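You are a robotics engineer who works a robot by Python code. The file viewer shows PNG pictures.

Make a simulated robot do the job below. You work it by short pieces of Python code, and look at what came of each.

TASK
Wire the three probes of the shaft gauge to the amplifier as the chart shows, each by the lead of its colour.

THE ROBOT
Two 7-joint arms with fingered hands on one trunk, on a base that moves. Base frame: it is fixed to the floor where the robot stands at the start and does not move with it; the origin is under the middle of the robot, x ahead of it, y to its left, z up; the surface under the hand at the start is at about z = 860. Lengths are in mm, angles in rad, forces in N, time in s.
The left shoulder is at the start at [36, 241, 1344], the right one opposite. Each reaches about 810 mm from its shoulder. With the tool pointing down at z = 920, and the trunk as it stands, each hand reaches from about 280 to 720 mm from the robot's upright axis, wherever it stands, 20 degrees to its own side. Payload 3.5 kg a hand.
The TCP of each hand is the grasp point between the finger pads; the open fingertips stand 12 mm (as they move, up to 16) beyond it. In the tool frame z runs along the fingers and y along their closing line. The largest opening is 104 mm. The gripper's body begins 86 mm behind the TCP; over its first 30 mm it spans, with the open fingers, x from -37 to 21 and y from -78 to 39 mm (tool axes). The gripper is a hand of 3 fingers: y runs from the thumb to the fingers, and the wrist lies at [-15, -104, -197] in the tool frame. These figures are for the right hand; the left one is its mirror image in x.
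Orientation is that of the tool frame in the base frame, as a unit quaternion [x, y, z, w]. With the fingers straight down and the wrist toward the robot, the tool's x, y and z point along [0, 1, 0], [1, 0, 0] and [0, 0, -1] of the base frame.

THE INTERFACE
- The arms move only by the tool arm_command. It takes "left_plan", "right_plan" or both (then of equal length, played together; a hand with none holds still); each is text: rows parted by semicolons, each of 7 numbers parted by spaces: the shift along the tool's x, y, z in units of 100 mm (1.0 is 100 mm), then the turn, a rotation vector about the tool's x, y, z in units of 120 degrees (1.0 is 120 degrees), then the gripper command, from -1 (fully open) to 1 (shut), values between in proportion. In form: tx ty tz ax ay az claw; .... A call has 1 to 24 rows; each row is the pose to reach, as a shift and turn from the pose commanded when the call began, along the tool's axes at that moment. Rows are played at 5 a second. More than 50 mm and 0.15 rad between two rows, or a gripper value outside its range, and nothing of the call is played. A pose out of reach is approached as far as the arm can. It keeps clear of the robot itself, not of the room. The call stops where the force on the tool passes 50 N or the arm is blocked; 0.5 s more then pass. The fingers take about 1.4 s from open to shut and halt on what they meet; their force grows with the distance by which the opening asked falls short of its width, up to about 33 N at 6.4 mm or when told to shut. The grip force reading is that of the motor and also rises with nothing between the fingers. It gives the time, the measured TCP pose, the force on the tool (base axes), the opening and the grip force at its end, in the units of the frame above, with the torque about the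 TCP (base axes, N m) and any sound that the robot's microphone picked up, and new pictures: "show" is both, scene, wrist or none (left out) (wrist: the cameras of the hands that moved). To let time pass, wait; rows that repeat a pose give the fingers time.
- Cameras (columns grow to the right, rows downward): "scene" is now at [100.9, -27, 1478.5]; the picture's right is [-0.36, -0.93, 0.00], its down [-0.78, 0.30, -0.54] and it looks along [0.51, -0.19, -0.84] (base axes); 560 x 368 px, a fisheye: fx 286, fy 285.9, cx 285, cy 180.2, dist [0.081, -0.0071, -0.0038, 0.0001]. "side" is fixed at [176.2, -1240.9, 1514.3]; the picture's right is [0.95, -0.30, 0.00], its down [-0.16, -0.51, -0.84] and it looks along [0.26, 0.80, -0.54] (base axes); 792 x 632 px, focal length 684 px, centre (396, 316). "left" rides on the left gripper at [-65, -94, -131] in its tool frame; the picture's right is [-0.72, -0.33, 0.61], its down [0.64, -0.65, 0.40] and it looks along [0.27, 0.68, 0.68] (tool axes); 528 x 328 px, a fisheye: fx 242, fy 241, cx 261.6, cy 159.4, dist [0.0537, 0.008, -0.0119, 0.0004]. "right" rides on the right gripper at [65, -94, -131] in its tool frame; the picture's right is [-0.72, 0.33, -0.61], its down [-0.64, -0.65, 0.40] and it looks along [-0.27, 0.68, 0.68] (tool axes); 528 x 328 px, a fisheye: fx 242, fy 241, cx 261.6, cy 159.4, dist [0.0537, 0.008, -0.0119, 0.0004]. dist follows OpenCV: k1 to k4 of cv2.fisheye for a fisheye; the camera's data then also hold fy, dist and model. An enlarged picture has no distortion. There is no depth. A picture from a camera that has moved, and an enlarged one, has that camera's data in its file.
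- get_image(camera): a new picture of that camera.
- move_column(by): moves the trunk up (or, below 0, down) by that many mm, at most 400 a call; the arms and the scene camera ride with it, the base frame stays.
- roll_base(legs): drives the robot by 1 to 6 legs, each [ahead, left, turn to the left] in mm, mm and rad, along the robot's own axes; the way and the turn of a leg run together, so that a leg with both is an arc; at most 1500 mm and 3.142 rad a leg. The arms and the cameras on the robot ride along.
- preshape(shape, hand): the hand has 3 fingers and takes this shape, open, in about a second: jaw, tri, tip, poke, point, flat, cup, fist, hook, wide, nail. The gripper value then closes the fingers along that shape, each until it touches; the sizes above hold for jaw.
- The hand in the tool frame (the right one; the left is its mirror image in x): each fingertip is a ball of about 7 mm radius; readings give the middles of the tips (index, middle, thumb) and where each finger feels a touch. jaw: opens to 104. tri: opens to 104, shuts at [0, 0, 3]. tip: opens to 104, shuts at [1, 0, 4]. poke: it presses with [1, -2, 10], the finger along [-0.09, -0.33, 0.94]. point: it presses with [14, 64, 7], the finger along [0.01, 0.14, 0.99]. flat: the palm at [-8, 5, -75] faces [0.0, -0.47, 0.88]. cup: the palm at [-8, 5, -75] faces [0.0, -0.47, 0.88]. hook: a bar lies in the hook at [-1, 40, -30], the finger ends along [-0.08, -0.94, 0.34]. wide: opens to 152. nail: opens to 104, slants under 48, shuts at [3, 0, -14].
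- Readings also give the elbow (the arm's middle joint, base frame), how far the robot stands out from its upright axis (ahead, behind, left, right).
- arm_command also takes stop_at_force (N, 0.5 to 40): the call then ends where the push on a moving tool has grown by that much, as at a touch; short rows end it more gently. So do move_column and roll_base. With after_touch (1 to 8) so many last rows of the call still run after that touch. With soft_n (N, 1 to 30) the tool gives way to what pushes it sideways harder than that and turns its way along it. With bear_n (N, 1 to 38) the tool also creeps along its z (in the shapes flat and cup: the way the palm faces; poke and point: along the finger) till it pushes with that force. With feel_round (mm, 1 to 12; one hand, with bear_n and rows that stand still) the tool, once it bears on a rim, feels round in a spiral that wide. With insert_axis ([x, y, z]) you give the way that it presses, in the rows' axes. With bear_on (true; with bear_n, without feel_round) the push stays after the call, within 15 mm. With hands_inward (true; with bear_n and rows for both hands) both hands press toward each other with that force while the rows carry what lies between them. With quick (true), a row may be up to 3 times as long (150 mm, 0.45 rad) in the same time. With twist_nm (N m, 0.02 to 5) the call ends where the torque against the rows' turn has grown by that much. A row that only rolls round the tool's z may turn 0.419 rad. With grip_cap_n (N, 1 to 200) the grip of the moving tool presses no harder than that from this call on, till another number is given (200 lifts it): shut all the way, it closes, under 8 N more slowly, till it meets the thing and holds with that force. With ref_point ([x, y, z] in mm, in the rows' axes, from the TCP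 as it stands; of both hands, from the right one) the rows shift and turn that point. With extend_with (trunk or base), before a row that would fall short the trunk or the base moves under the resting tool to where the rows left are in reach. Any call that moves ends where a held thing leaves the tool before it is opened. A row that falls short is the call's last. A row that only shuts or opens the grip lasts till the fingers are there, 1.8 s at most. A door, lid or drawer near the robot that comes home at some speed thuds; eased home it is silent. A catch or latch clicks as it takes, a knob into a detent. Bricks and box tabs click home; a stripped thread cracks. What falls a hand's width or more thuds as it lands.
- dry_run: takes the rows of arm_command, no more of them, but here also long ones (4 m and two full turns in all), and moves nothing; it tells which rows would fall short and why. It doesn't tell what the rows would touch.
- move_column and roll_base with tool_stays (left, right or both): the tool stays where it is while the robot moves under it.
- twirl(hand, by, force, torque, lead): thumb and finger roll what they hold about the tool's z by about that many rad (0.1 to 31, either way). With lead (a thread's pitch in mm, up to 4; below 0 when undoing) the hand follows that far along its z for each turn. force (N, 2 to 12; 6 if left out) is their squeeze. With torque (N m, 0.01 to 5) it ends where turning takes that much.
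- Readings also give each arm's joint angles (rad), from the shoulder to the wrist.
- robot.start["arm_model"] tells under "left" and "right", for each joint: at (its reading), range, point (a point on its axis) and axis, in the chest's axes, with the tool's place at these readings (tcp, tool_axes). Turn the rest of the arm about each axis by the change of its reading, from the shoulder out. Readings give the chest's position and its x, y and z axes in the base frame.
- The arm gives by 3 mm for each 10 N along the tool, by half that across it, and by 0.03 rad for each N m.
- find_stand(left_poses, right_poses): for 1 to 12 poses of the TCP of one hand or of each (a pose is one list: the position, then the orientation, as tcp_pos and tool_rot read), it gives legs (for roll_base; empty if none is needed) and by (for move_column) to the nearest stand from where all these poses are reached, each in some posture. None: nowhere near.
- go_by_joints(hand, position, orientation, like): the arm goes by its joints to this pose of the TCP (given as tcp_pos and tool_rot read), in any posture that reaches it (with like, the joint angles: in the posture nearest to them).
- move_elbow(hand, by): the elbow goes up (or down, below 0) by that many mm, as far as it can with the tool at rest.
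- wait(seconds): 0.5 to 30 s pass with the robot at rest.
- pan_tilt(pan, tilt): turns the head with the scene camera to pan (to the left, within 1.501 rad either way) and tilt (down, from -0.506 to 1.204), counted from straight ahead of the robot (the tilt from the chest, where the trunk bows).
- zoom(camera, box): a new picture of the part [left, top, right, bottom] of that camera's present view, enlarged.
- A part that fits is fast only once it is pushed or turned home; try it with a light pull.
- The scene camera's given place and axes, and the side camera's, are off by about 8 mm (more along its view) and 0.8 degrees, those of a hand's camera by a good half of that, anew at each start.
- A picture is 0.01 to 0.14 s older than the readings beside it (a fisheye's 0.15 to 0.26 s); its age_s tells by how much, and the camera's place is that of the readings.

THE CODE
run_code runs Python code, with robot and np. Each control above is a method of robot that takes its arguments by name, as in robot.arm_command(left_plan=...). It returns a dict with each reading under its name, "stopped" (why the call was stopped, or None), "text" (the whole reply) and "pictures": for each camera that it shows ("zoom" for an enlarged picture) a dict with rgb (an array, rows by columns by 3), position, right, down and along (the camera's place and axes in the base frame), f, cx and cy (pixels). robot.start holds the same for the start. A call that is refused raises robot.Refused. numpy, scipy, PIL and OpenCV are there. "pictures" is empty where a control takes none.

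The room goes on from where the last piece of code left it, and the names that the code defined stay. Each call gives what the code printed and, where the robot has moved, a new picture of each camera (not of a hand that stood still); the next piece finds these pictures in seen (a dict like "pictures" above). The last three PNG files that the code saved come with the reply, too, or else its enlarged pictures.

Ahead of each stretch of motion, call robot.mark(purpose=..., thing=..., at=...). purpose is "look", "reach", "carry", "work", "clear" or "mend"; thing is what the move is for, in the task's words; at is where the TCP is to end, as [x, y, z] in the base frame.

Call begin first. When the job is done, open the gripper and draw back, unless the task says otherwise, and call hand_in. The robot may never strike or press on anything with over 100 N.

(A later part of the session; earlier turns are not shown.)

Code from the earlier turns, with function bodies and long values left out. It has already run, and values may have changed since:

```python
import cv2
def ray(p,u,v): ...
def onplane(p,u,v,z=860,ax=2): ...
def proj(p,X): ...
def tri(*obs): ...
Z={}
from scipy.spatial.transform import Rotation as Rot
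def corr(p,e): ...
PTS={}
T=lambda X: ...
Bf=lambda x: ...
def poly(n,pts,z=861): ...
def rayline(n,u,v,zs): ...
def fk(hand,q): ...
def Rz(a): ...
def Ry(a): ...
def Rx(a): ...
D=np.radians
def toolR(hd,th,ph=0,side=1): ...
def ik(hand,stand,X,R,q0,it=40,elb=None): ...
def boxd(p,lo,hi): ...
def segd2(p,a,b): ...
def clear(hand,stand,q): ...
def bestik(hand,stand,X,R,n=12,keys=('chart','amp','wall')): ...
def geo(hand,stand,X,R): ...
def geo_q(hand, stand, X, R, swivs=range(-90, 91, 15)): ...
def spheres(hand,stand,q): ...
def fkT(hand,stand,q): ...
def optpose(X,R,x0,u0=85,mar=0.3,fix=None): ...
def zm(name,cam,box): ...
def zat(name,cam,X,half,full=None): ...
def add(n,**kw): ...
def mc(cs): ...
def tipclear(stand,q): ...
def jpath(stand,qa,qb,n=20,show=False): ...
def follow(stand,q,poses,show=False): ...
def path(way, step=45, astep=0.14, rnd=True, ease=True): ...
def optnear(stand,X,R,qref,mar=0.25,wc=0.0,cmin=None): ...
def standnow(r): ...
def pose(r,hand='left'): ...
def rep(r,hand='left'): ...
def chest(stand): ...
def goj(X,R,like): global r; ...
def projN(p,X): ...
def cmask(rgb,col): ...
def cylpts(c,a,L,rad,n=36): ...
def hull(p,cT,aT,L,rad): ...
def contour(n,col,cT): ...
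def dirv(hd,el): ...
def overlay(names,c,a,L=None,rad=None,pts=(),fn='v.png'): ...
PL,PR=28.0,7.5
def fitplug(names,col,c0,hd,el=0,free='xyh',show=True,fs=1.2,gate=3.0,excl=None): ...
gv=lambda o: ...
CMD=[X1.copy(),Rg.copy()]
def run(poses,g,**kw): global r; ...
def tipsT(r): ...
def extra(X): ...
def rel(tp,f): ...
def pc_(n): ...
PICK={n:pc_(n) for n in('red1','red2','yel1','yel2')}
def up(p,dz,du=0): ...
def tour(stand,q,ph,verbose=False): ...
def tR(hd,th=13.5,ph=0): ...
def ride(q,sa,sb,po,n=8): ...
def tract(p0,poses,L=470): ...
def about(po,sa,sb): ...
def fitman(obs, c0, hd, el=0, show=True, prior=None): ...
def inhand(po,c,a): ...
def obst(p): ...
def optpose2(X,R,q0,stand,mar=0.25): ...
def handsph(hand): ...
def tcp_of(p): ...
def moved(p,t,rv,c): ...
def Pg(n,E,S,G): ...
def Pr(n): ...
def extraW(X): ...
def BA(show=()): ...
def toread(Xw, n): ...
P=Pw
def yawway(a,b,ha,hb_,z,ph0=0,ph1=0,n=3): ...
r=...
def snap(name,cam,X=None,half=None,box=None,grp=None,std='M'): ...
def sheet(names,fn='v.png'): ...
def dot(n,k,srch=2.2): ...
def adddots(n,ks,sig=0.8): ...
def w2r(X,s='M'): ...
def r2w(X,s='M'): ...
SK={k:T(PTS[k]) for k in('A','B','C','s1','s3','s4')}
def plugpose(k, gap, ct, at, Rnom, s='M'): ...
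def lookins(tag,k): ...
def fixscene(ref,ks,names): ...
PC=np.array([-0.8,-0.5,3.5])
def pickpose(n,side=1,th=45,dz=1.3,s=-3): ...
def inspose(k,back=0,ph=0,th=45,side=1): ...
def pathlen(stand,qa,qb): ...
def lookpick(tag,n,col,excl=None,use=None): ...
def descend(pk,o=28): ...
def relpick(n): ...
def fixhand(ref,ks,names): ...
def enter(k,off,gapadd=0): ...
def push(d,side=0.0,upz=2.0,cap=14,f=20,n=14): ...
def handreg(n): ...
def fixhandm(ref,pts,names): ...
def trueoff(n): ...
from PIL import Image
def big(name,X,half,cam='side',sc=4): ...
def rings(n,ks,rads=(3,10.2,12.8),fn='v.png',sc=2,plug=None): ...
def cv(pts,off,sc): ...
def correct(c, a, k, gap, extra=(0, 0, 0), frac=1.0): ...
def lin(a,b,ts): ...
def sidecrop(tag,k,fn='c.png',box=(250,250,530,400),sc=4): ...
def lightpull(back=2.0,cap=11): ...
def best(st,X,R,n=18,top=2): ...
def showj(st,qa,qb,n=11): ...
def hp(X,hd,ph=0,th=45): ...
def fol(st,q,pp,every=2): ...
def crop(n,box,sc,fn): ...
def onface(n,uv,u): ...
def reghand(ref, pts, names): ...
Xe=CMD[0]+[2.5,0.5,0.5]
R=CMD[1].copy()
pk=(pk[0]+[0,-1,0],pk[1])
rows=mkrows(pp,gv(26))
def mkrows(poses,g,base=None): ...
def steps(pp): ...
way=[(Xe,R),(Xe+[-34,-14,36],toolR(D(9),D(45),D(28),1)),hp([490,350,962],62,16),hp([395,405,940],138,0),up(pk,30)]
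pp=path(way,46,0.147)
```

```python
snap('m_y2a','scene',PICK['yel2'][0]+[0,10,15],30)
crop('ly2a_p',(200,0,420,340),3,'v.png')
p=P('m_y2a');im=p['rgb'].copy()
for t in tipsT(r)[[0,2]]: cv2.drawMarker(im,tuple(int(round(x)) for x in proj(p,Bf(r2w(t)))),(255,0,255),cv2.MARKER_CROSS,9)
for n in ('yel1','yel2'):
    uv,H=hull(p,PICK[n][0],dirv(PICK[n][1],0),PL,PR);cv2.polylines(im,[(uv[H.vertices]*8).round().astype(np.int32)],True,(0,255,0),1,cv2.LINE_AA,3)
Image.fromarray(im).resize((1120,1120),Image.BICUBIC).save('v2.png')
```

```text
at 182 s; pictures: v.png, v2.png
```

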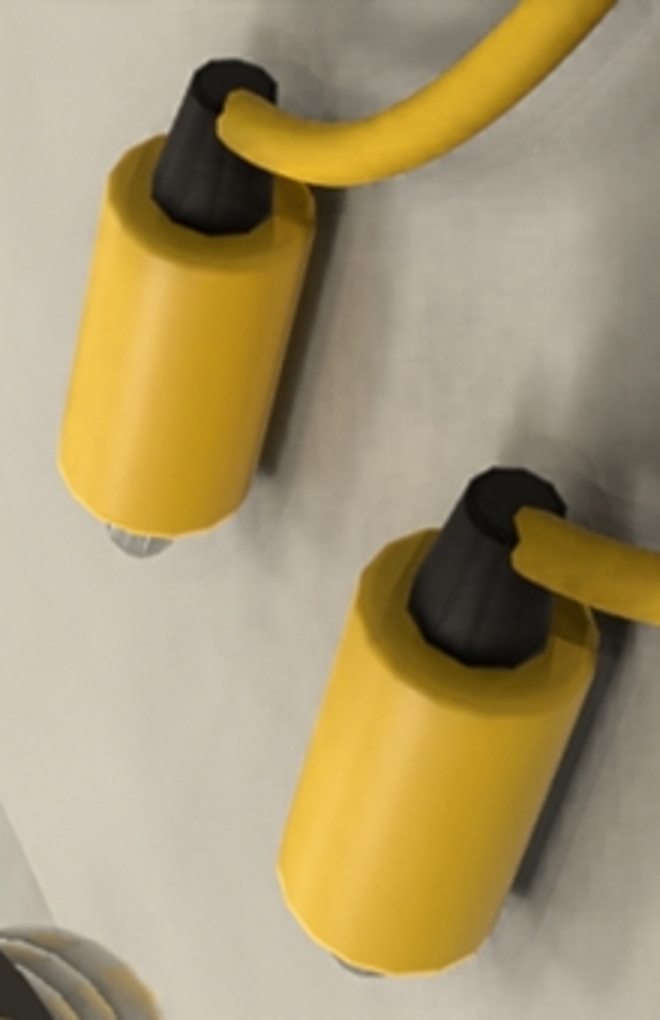

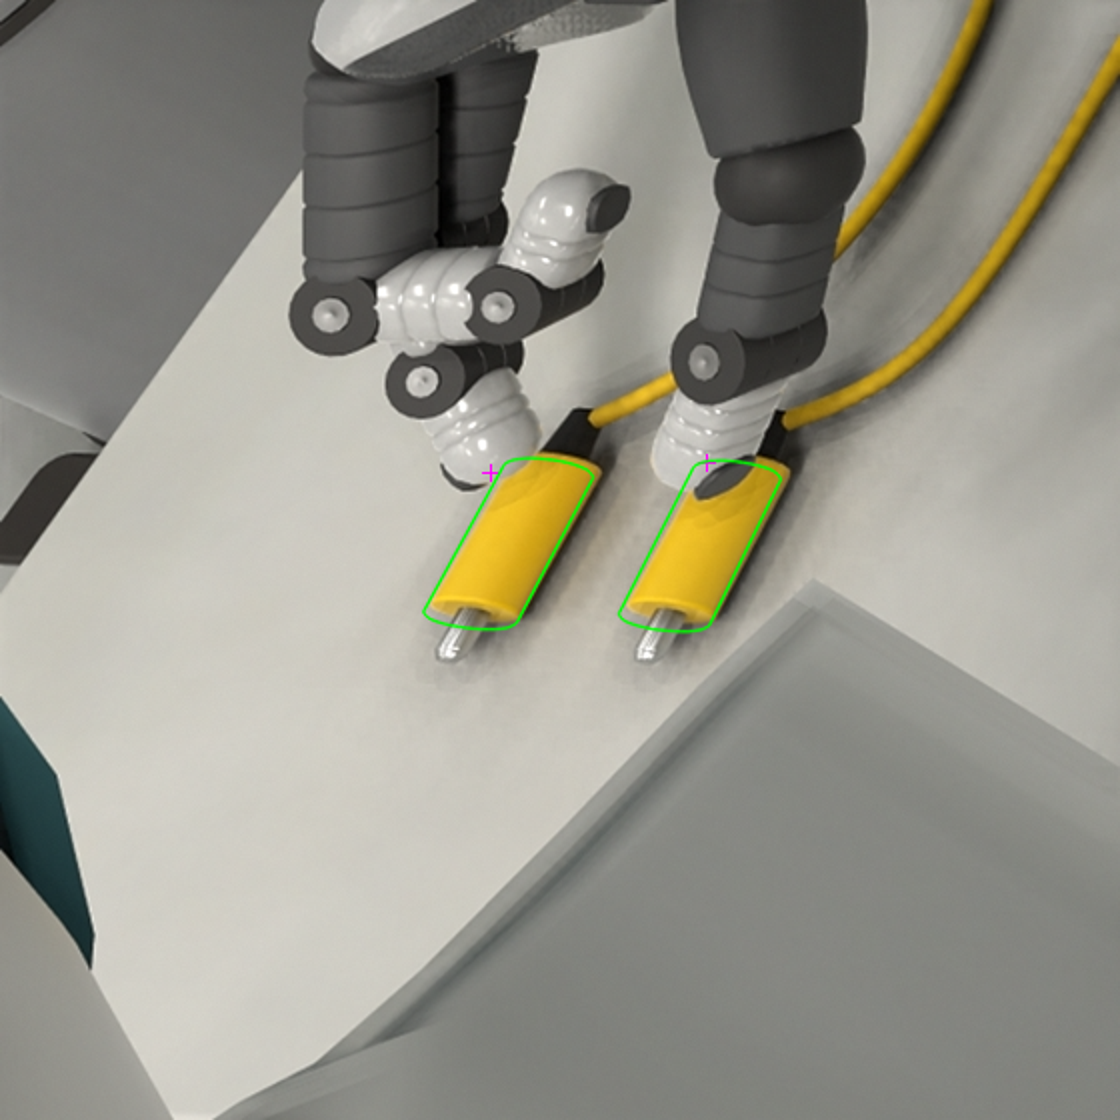

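```python
oy2={'ly2a_p':dict(sil=cv([(277,865),(318,715),(360,575),(385,545),(425,530),(290,910),(345,962),(400,975),(460,965),(495,925),(545,795),(598,655)],(200,0),3),end=cv([(516,507)],(200,0),3)[0])}
oy1={'ly2a_p':dict(sil=cv([(58,460),(84,310),(108,175),(130,148),(70,495),(120,528),(190,537),(235,518),(252,485),(285,345),(315,215)],(200,0),3),end=cv([(235,88)],(200,0),3)[0])}
for n,o in (('yel2',oy2),('yel1',oy1)):
    c,a=fitman(o,PICK[n][0],PICK[n][1],0,show=False,prior=lambda c,a:[3*(c[2]-868),100*a[2]])
    c_,a_=fitman(o,PICK[n][0],PICK[n][1],0,show=False,prior=lambda c,a:[100*a[2]])
print([r2w(t).round(1) for t in tipsT(r)[[0,2]]], r2w(pose(r)[0]+pose(r)[1]@PC))
```

```text
fit [352.08 416.39 867.97] hd,el [182.9  -0.1] rms 0.22
fit [348.43 418.21 866.03] hd,el [183.9   0. ] rms 0.08
fit [349.39 454.22 867.97] hd,el [183.1  -0. ] rms 0.21
fit [345.72 456.84 866.09] hd,el [184.5   0. ] rms 0.1
[array([353.2, 444.8, 899. ]), array([355.8, 403. , 900.4])] [354.75 424.   899.17]
at 182 s; pictures: none, as the robot has not moved
```

```python
PICK['yel2']=(np.array([348.8,418.0,866.5]),D(183.6));PICK['yel1']=(np.array([346.2,456.5,866.5]),D(184.2))
pk=pickpose('yel2',s=-3.5);pk=(pk[0]+[-0.6,-2.0,-0.5],pk[1])
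def descend2(pk,o=28):
    a=CMD[0].copy();b=pk[0]+[0,0,6];pp=[(np.r_[(a+(b-a)*min(1,t*2))[:2],(a+(b-a)*t)[2]],pk[1]) for t in(.17,.34,.51,.68,.85,1)]+[(pk[0]+[0,0,z],pk[1]) for z in(3.5,2,1,0,-1,-2,-3,-4,-5)]
    run(pp,gv(o),stop_at_force=2.0);X,R=pose(r);print('pinch centre (world)',r2w(X+R@PC),'tips z',tipsT(r)[:,2])
descend2(pk,26);relpick('yel2')
snap('ly2b_p','left',(PICK['yel2'][0]+pose(r)[0])/2,60);snap('m_y2b','scene',PICK['yel2'][0]+[0,10,5],30);snap('side_y2b','side',PICK['yel2'][0]+[0,0,5],30)
sheet(['ly2b_p','m_y2b','side_y2b'],'v.png')
```

```text
t 184.6 stopped stopped in row 12 (left hand): the force on the tool changed by as much as was asked; the commanded pose now lies on the row's line, as far along as the tool got X [354.5 421.3 872. ] F [-0.1 -0.4 -0.1] tq [-0.04 -0.01  0.03] open 26.4 grip 0.0
   q [0.86, 1.285, -1.831, 1.482, 1.326, -1.553, 2.098] elbow [ 363.  403. 1259.] tips [[0.6, 19.5, 4.1], [9.2, -3.2, -46.4], [0.2, -21.5, 2.6]]
   > left joints allow a turn about the tool's z of: [1.571, -1.047]
   > stopped in row 12 (left hand): the force on the tool changed by as much as was asked; the commanded pose now lies on the row's line, as far along as the tool got
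   err [2.04 2.45 6.66] [ 0.14  0.26 -0.19]
pinch centre (world) [353.72 418.68 868.97] tips z [869.59 911.19 870.25]
tips rel. plug (s from rear, lateral, up) [[10.4, -20.4, 3.1], [9.2, 20.6, 3.8]]
at 185 s; pictures: scene, left, side, v.png
```

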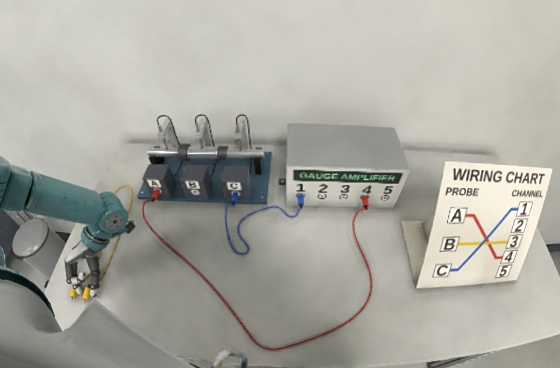

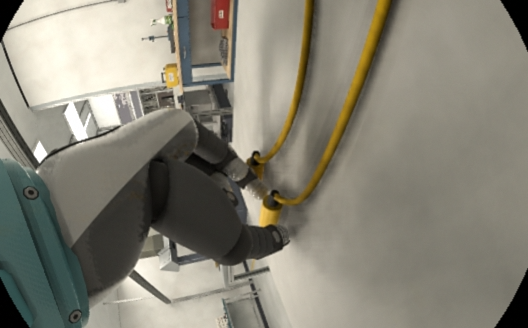

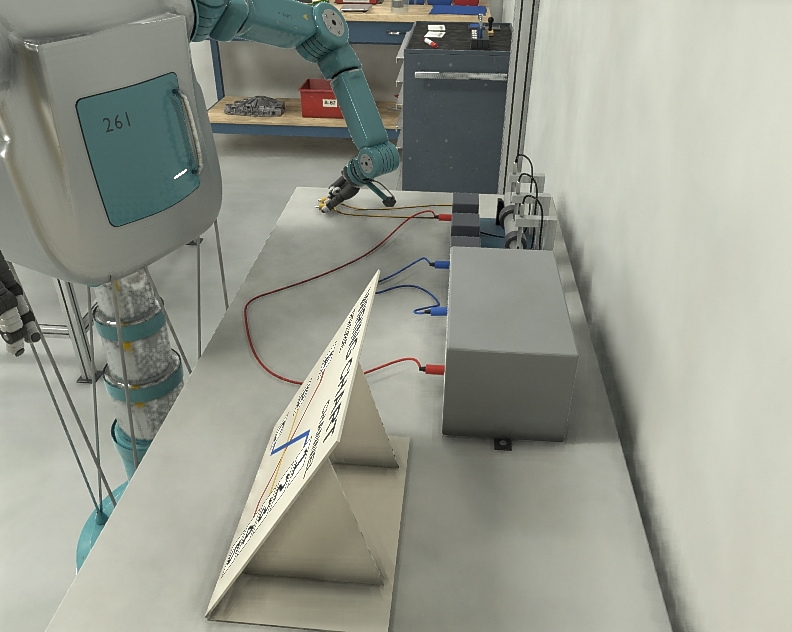

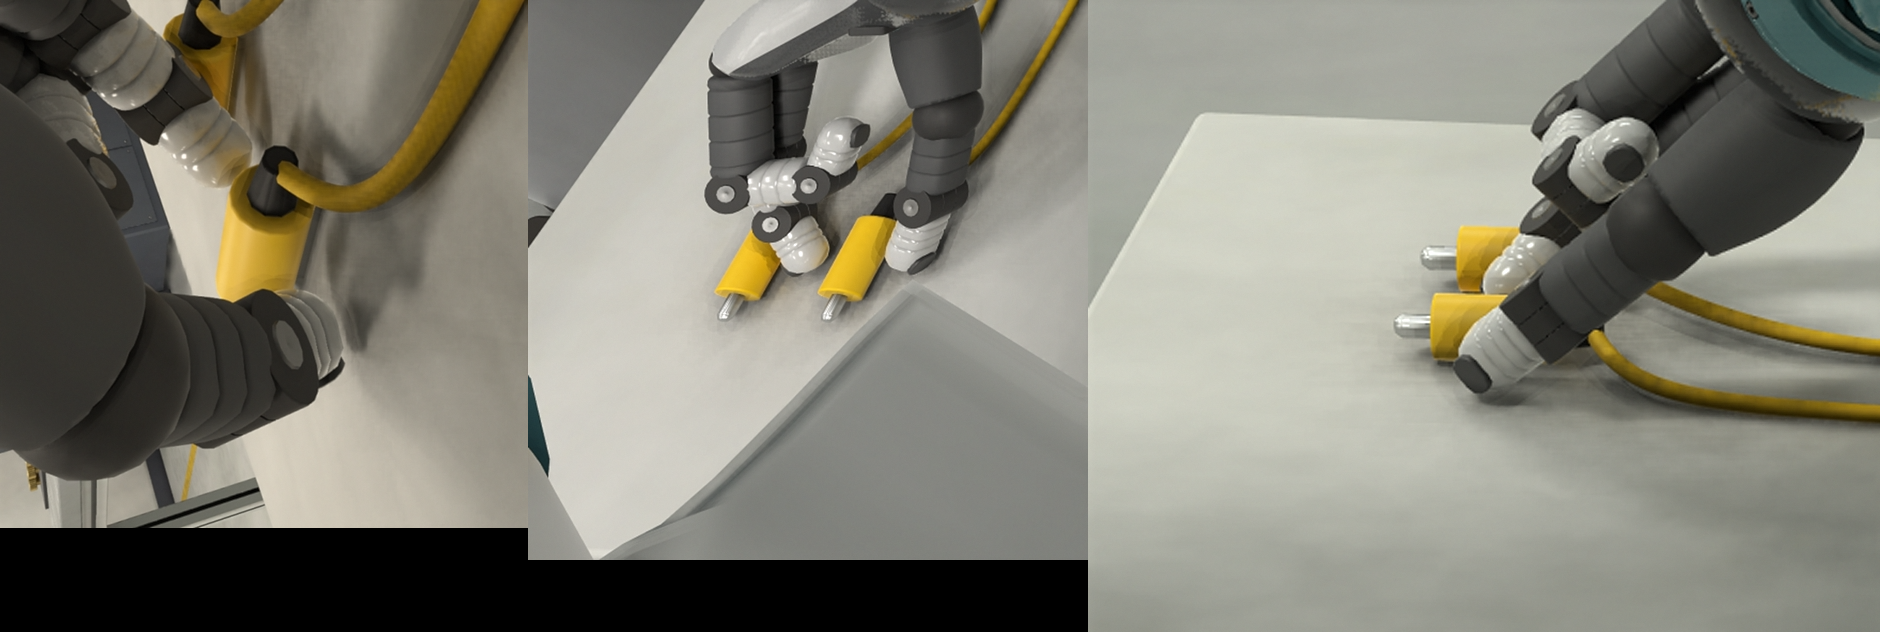

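```python
crop('ly2b_p',(150,110,370,330),4,'v.png')
snap('side_y2c','side',PICK['yel2'][0]+[0,0,5],14);snap('m_y2c','scene',PICK['yel2'][0]+[0,10,5],16)
Image.fromarray(Z['side_y2c']['rgb']).save('v2.png');crop('m_y2b',(150,150,450,340),4,'v3.png')
for nm in ('lr1b_p','lr2b_p','ly2b_p'): print(nm,Z[nm]['f'],Z[nm]['cx'],Z[nm]['cy'])
```

```text
lr1b_p 983.0 243.8 43.0
lr2b_p 978.3 225.6 38.8
ly2b_p 971.9 225.6 22.1
at 185 s; pictures: v.png, v2.png, v3.png
```

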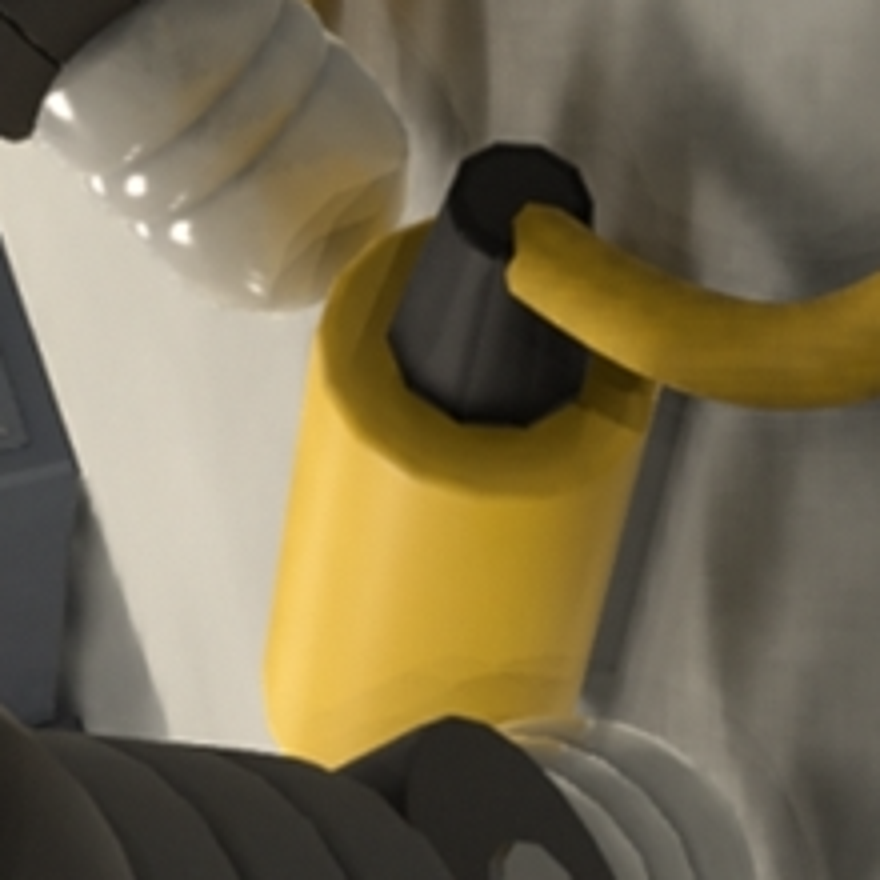

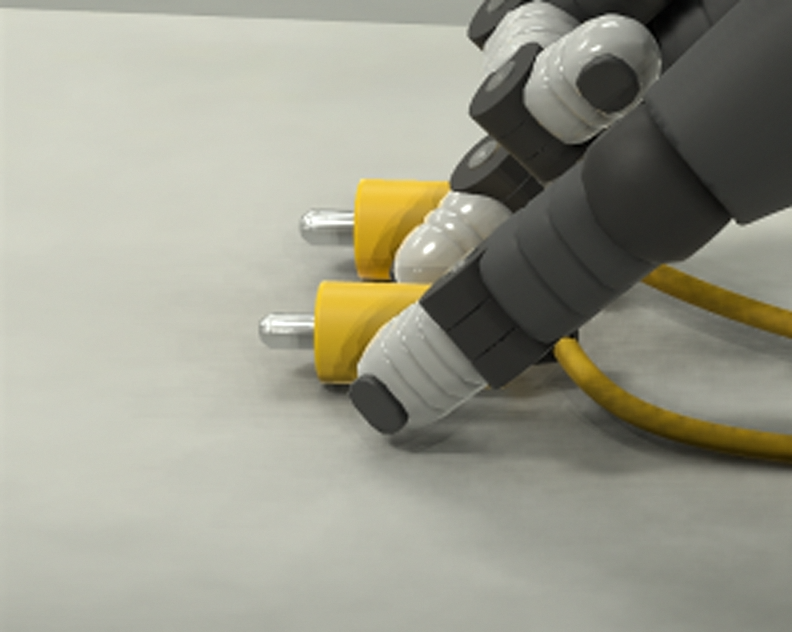

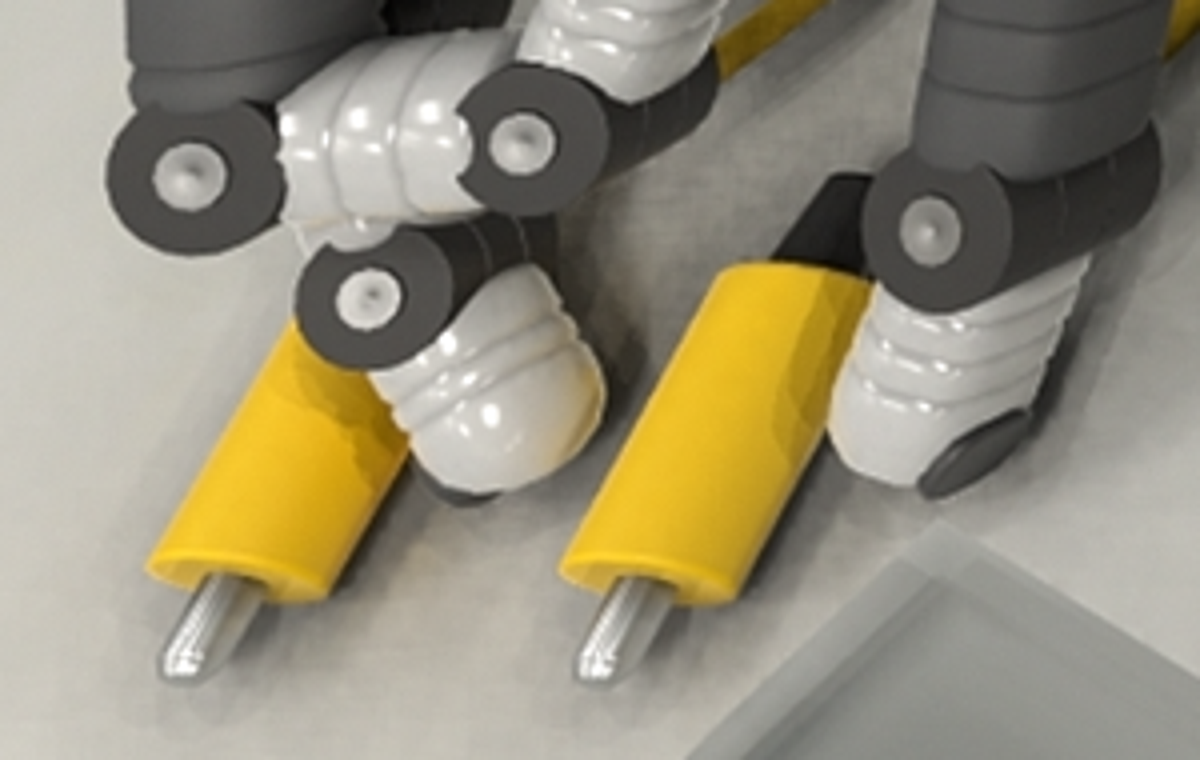

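```python
o={'ly2b_p':dict(sil=cv([(263,680),(290,500),(316,335),(338,278),(380,238),(430,218),(275,740),(580,710),(620,550),(658,390)],(150,110),4),end=cv([(520,198)],(150,110),4)[0])}
c,a=fitman(o,PICK['yel2'][0],PICK['yel2'][1],0,show=False,prior=lambda c,a:[100*a[2]])
c,a=fitman(o,PICK['yel2'][0],PICK['yel2'][1],0,show=False,prior=lambda c,a:[3*(c[2]-866.5),100*a[2]])
print([r2w(t).round(1) for t in tipsT(r)[[0,2]]])
for nm in ('m_y2a','m_y2b'):
    p=P(nm);print(nm,p['position'].round(1))
print([T(onplane(P('m_y2a'),*uv,z=868)).round(1) for uv in cv([(450,648),(648,650)],(0,0),2)])
print([T(onplane(P('m_y2b'),*uv,z=868)).round(1) for uv in cv([(188,652),(600,655)],(150,150),4)])
# red pick for comparison
crop('lr1b_p',(150,110,370,360),4,'v.png')
```

```text
fit [350.61 418.98 867.66] hd,el [181.9   0. ] rms 0.11
fit [347.63 420.84 866.53] hd,el [182.3   0.1] rms 0.19
[array([351.2, 438.6, 869.6]), array([354.9, 397.7, 870.3])]
m_y2a [ 146.9 -125.4 1476.2]
m_y2b [ 146.9 -125.7 1475.5]
[array([329.8, 458.8, 868. ]), array([330.7, 419.9, 868. ])]
[array([330.3, 460.4, 868. ]), array([331.3, 420.4, 868. ])]
at 185 s; pictures: v.png
```

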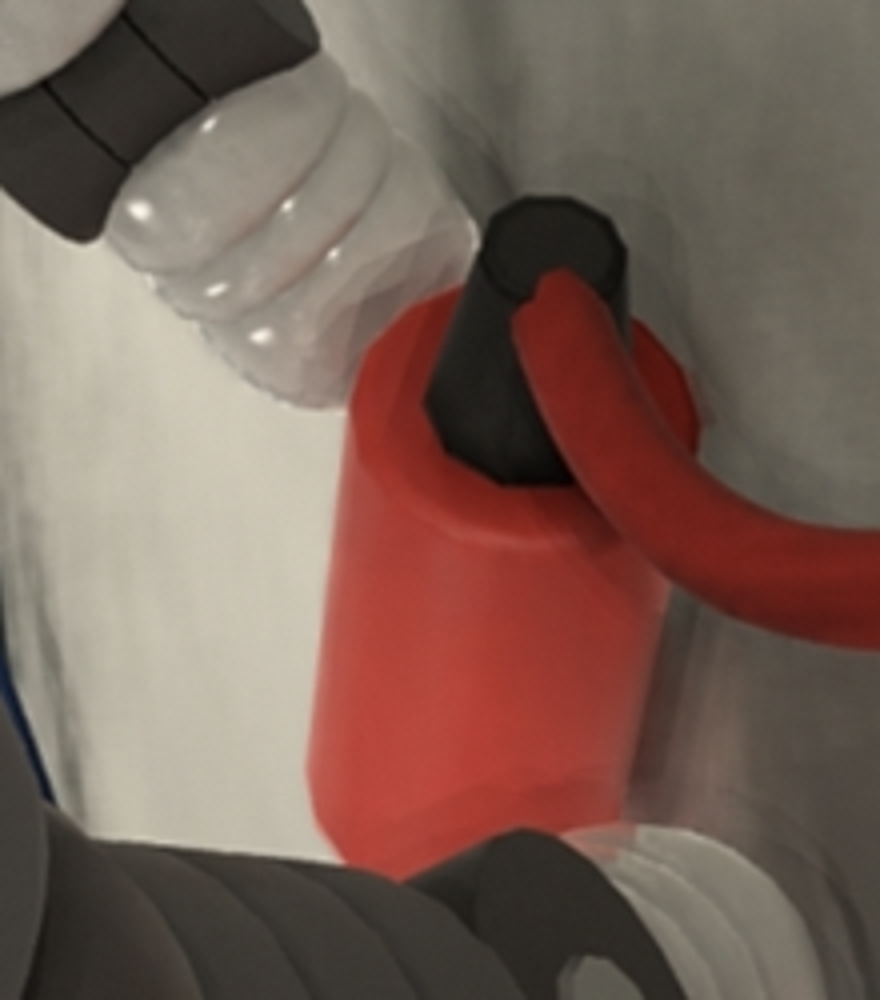

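```python
CMD[:]=[np.r_[pk[0][:2],pose(r)[0][2]],pk[1].copy()]
def run(poses,g,**kw):
    global r
    start=(CMD[0].copy(),CMD[1].copy())
    r=robot.arm_command(left_plan=mkrows(poses,g),**kw);rep(r)
    X,R=pose(r)
    if r['stopped']:
        ps=[start]+list(poses);bestp=None
        for a,b in zip(ps,ps[1:]):
            d=b[0]-a[0];t=np.clip((X-a[0])@d/max(d@d,1e-9),0,1);p=a[0]+t*d;e=np.linalg.norm(X-p)
            if bestp is None or e<bestp[0]: bestp=(e,p,lin(a,b,[t])[0][1])
        CMD[:]=[bestp[1],bestp[2]]
    else: CMD[:]=[poses[-1][0].copy(),poses[-1][1].copy()]
    print('   err',X-CMD[0],np.degrees(Rot.from_matrix(R@CMD[1].T).as_rotvec()))
    return r
X,R=CMD[0].copy(),CMD[1].copy()
run([(X+[-0.5,0,-z],R) for z in (0,0.7,1.5,2.3,3.1,3.9,4.6)],gv(19),stop_at_force=2.0)
print([r2w(t).round(1) for t in tipsT(r)[[0,2]]])
if pose(r)[0][2]<870.8:
    run([(CMD[0].copy(),CMD[1].copy())]*5,1,grip_cap_n=8)
    print([r2w(t).round(1) for t in tipsT(r)[[0,2]]])
snap('ly2d_p','left',(PICK['yel2'][0]+pose(r)[0])/2,60);snap('m_y2d','scene',PICK['yel2'][0]+[0,10,5],30);snap('side_y2d','side',PICK['yel2'][0]+[0,0,5],30)
sheet(['ly2d_p','m_y2d','side_y2d'],'v.png')
```

```text
t 186.8 stopped stopped in row 6 (left hand): the force on the tool changed by as much as was asked; the commanded pose now lies on the row's line, as far along as the tool got X [354.6 421.  870.1] F [-0.4  0.4  2.1] tq [ 0.01  0.03 -0.01] open 18.6 grip 0.0
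   q [0.855, 1.283, -1.831, 1.478, 1.326, -1.55, 2.098] elbow [ 361.  402. 1259.] tips [[-0.2, 17.0, 4.2], [9.2, -3.2, -46.4], [0.2, -18.2, 2.1]]
   > left_touch: [[-2.2, 19.1, 13.7], -, [-2.9, -22.5, 11.7]]
   > left joints allow a turn about the tool's z of: [1.571, -1.047]
   > stopped in row 6 (left hand): the force on the tool changed by as much as was asked; the commanded pose now lies on the row's line, as far along as the tool got
   err [2.66 2.18 0.  ] [ 0.31  0.19 -0.14]
[array([351.9, 435.8, 867.1]), array([355.2, 400.8, 868.7])]
t 188.3 stopped None X [353.8 422.1 871. ] F [-1.   0.8  2.1] tq [0.02 0.04 0.  ] open 9.8 grip 7.9
   q [0.855, 1.283, -1.831, 1.478, 1.326, -1.55, 2.1] elbow [ 361.  402. 1259.] tips [[-0.7, 10.7, 4.0], [8.7, -2.6, -52.8], [0.1, -13.7, 3.5]]
   > left_mean force: [0.16, 0.52, 2.44]
   > left_touch: [[-0.4, 8.2, 6.2], -, [-1.2, -8.1, 2.3]]
   > left joints allow a turn about the tool's z of: [1.571, -1.047]
   err [1.78 3.22 0.9 ] [ 0.31  0.19 -0.14]
[array([351.9, 430.6, 867.7]), array([353.1, 406.2, 868.5])]
at 188 s; pictures: scene, left, side, v.png
```

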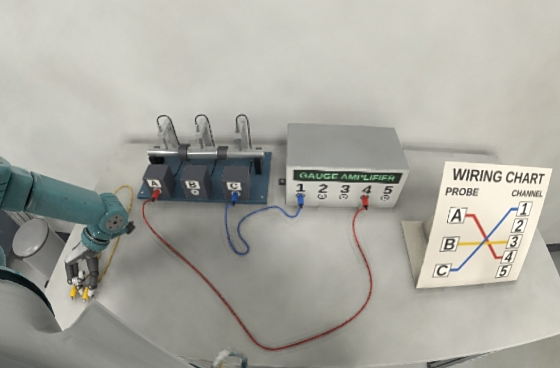

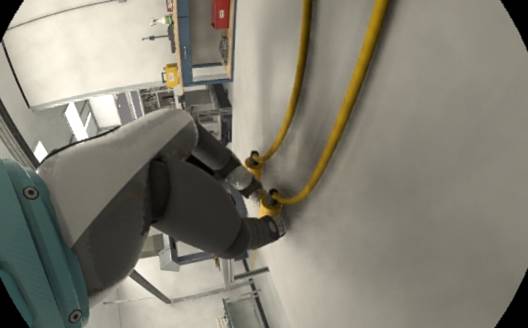

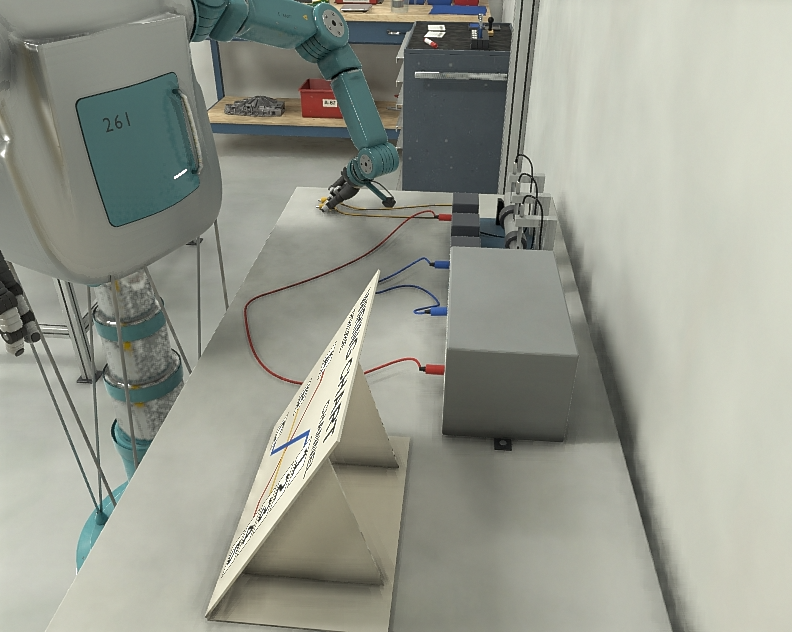

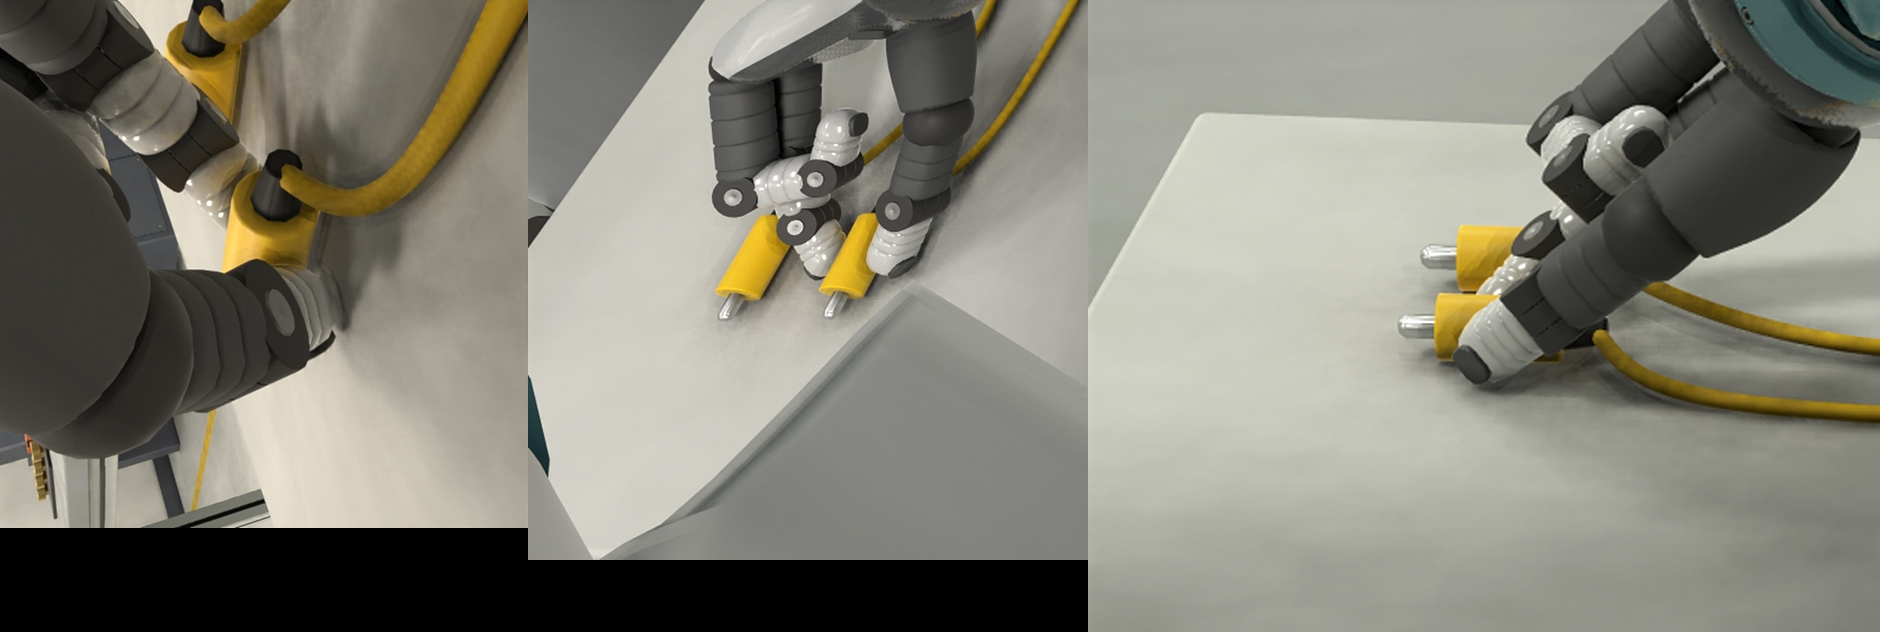

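```python
ct,at=inhand(pose(r),w2r(np.array([351.3,418.8,867.5])),dirv(D(182.5),0))
ct=np.array([0.0,-1.3,4.0]);at=np.array([np.cos(D(44)),0,np.sin(D(44))])
X,R=CMD[0].copy(),CMD[1].copy()
tg=plugpose('B',13,ct,at,toolR(0,D(45),D(20),1))
way=[(X,R),(X+[2,-4,46],toolR(D(176),D(45),0,1)),hp([405,360,948],118),hp([485,255,948],48,10),(tg[0]+[-36,2,16],toolR(D(4),D(45),D(19),1)),tg]
pp=path(way,40,0.147);print(len(pp),steps(pp))
print([p[0].round().tolist() for p in pp])
q=fol(standnow(r),np.array(r['left_joint angles']),pp,4)
```

```text
in hand [ 0.07 -1.06  5.03] pitch 45.2 yaw 1.0
24 (np.float64(30.0), 0.146, np.float64(0.15))
[[353.0, 417.0, 890.0], [359.0, 409.0, 917.0], [365.0, 404.0, 922.0], [371.0, 396.0, 927.0], [378.0, 389.0, 931.0], [386.0, 381.0, 936.0], [393.0, 372.0, 940.0], [402.0, 362.0, 944.0], [411.0, 352.0, 946.0], [419.0, 341.0, 947.0], [428.0, 330.0, 948.0], [437.0, 318.0, 948.0], [447.0, 305.0, 948.0], [456.0, 293.0, 948.0], [466.0, 281.0, 948.0], [476.0, 269.0, 947.0], [486.0, 259.0, 946.0], [502.0, 245.0, 943.0], [518.0, 233.0, 939.0], [535.0, 222.0, 935.0], [552.0, 212.0, 930.0], [566.0, 203.0, 926.0], [593.0, 195.0, 916.0], [611.0, 194.0, 908.0]]
     True [353. 417. 890.] [ 0.89  1.33 -1.83  1.59  1.28 -1.6   2.12] [ 355.  410. 1270.]
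     True [378. 389. 931.] [ 0.98  1.36 -1.87  1.99  0.87 -1.81  2.04] [ 354.  413. 1280.]
     True [411. 352. 946.] [ 1.    1.32 -1.97  2.23  0.42 -1.89  1.81] [ 360.  407. 1274.]
     True [447. 305. 948.] [ 1.05  1.32 -2.1   2.33  0.02 -1.74  1.41] [ 361.  407. 1275.]
     True [486. 259. 946.] [ 1.14  1.43 -2.18  2.33 -0.25 -1.29  0.99] [ 341.  425. 1296.]
     True [552. 212. 930.] [ 1.27  1.41 -2.18  2.12 -0.24 -0.73  0.54] [ 350.  420. 1301.]
     True [611. 194. 908.] [ 1.35  1.28 -2.2   1.83 -0.12 -0.36  0.32] [ 382.  395. 1296.]
  n 24 bad 0 margin 0.12 maxdq 0.16 {'chart': 505, 'amp': 199, 'wall': 289, 'gauge': 42, 'table': 139} [ 1.35  1.28 -2.2   1.83 -0.12 -0.36  0.32]
at 188 s; pictures: none, as the robot has not moved
```

```python
d=robot.dry_run(left_plan=mkrows(pp,1))['text'];print(d)
if d.startswith('every'):
    robot.mark(purpose="carry",thing="yellow lead's first plug to probe B",at=Bf(tg[0]).round().tolist())
    try: run(pp,1,grip_cap_n=8)
    except robot.Refused as e:
        print('refused',e);run(pp,1,grip_cap_n=8,quick=True)
    lookins('y2e','B');snap('ly2e_w','left',box=[195,170,355,328],grp='ly2e')
```

```text
every row is in reach
left fingertips at the last pose, as now bent (base frame): [[638.0, -66.0, 902.0], [606.0, -56.0, 951.0], [647.0, -45.0, 912.0]]
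t 193.6 stopped None X [612.1 197.9 909. ] F [ 0.4 -0.2 -0.3] tq [-0.01  0.01 -0.02] open 9.6 grip 3.2
   q [1.302, 1.299, -2.145, 1.831, -0.126, -0.36, 0.305] elbow [ 379.  397. 1295.] tips [[-0.7, 10.7, 4.0], [8.4, -3.3, -55.7], [0.1, -13.7, 3.5]]
   > left_touch: [[-0.9, 5.9, 4.9], -, [-0.6, -8.3, 4.2]]
   > left joints allow a turn about the tool's z of: [3.665, -4.712]
   err [1.12 3.78 1.1 ] [-0.14 -0.34 -0.12]
at 194 s; pictures: scene, left, side, v.png, v2.png
```

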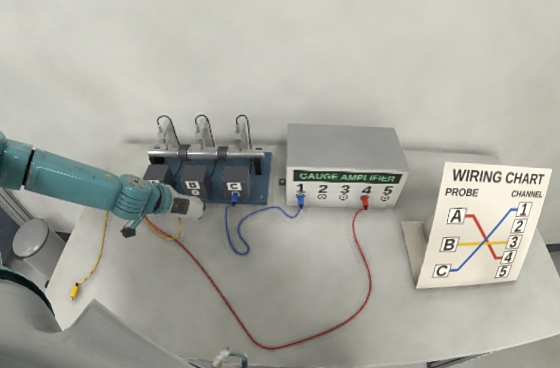

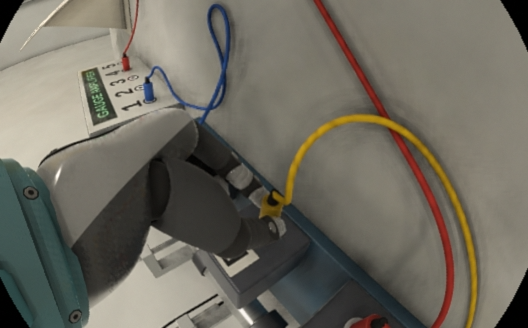

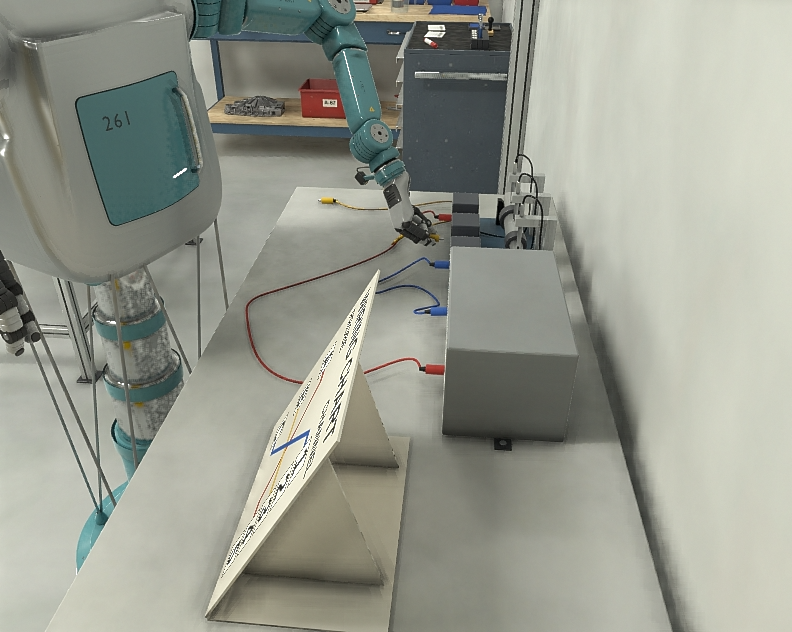

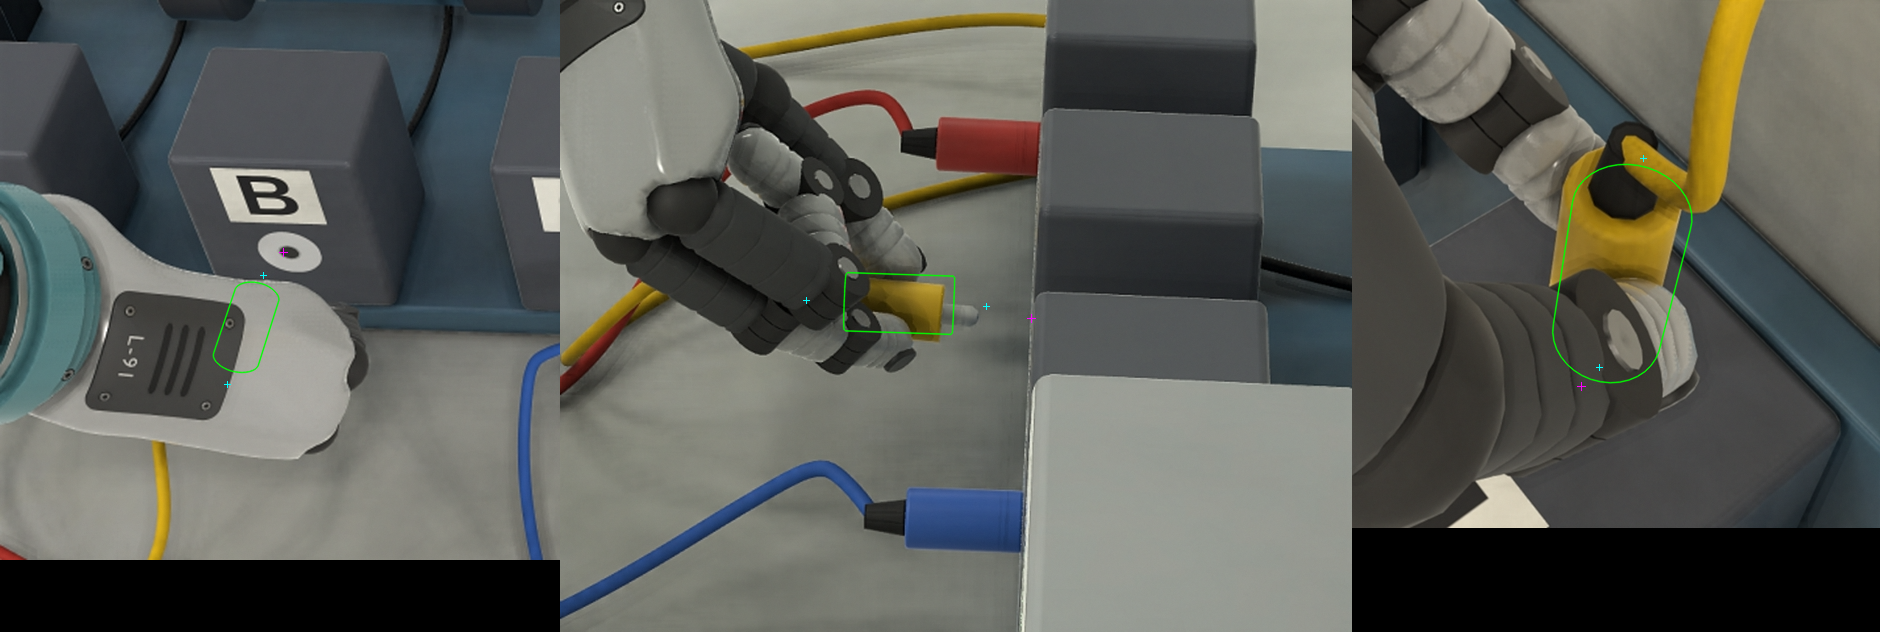

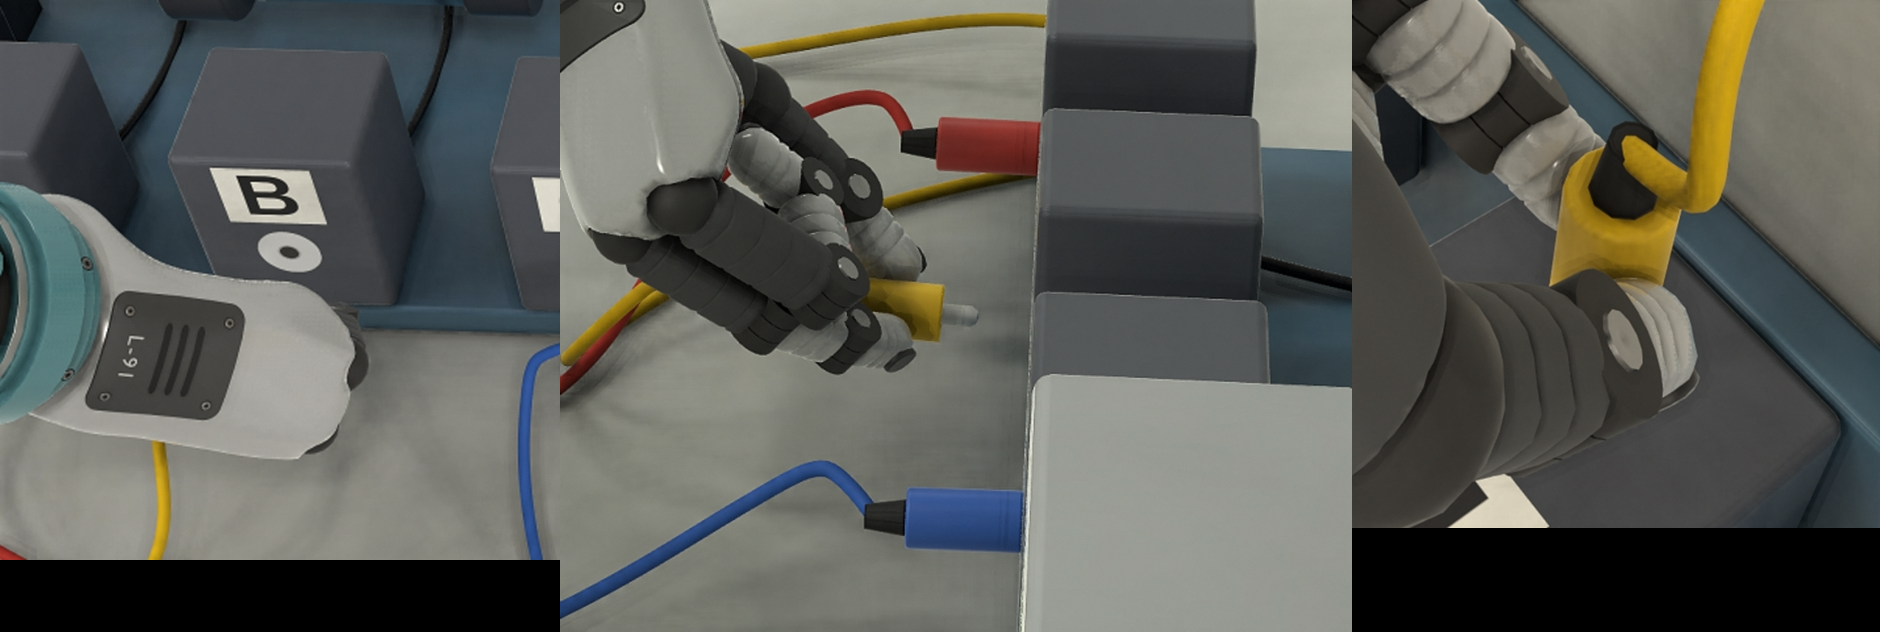

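```python
crop('ly2e_w',(0,0,528,528),2,'v.png');crop('ly2e_p',(160,90,400,330),4,'v2.png');crop('sidey2e',(290,260,500,360),6,'v3.png')
for k,d in (('bTL',(0,17,44.3)),('bTR',(0,-17,44.3)),('bBL',(0,17,16)),('bBR',(0,-17,16))):
    PTS[k]=Bf(SK['B']+d);print(k,proj(P('ly2e_w'),PTS[k])*2)
fixscene('my2e',['B'],['my2e']);print([(onface('my2e',uv,SK['B'][0])-SK['B']).round(1) for uv in ((210,168),(311,170),(327,226),(229,223))])
```

```text
bTL [274.45 647.29]
bTR [140.26 443.77]
bBL [444.31 515.38]
bBR [304.23 338.84]
scene residuals [[0.0, 0.0]]
[array([ 0. , 16.5, 44. ]), array([  0. , -18.1,  44.2]), array([  0. , -17. ,  14.9]), array([ 0. , 17.5, 15.2])]
at 194 s; pictures: v.png, v2.png, v3.png
```

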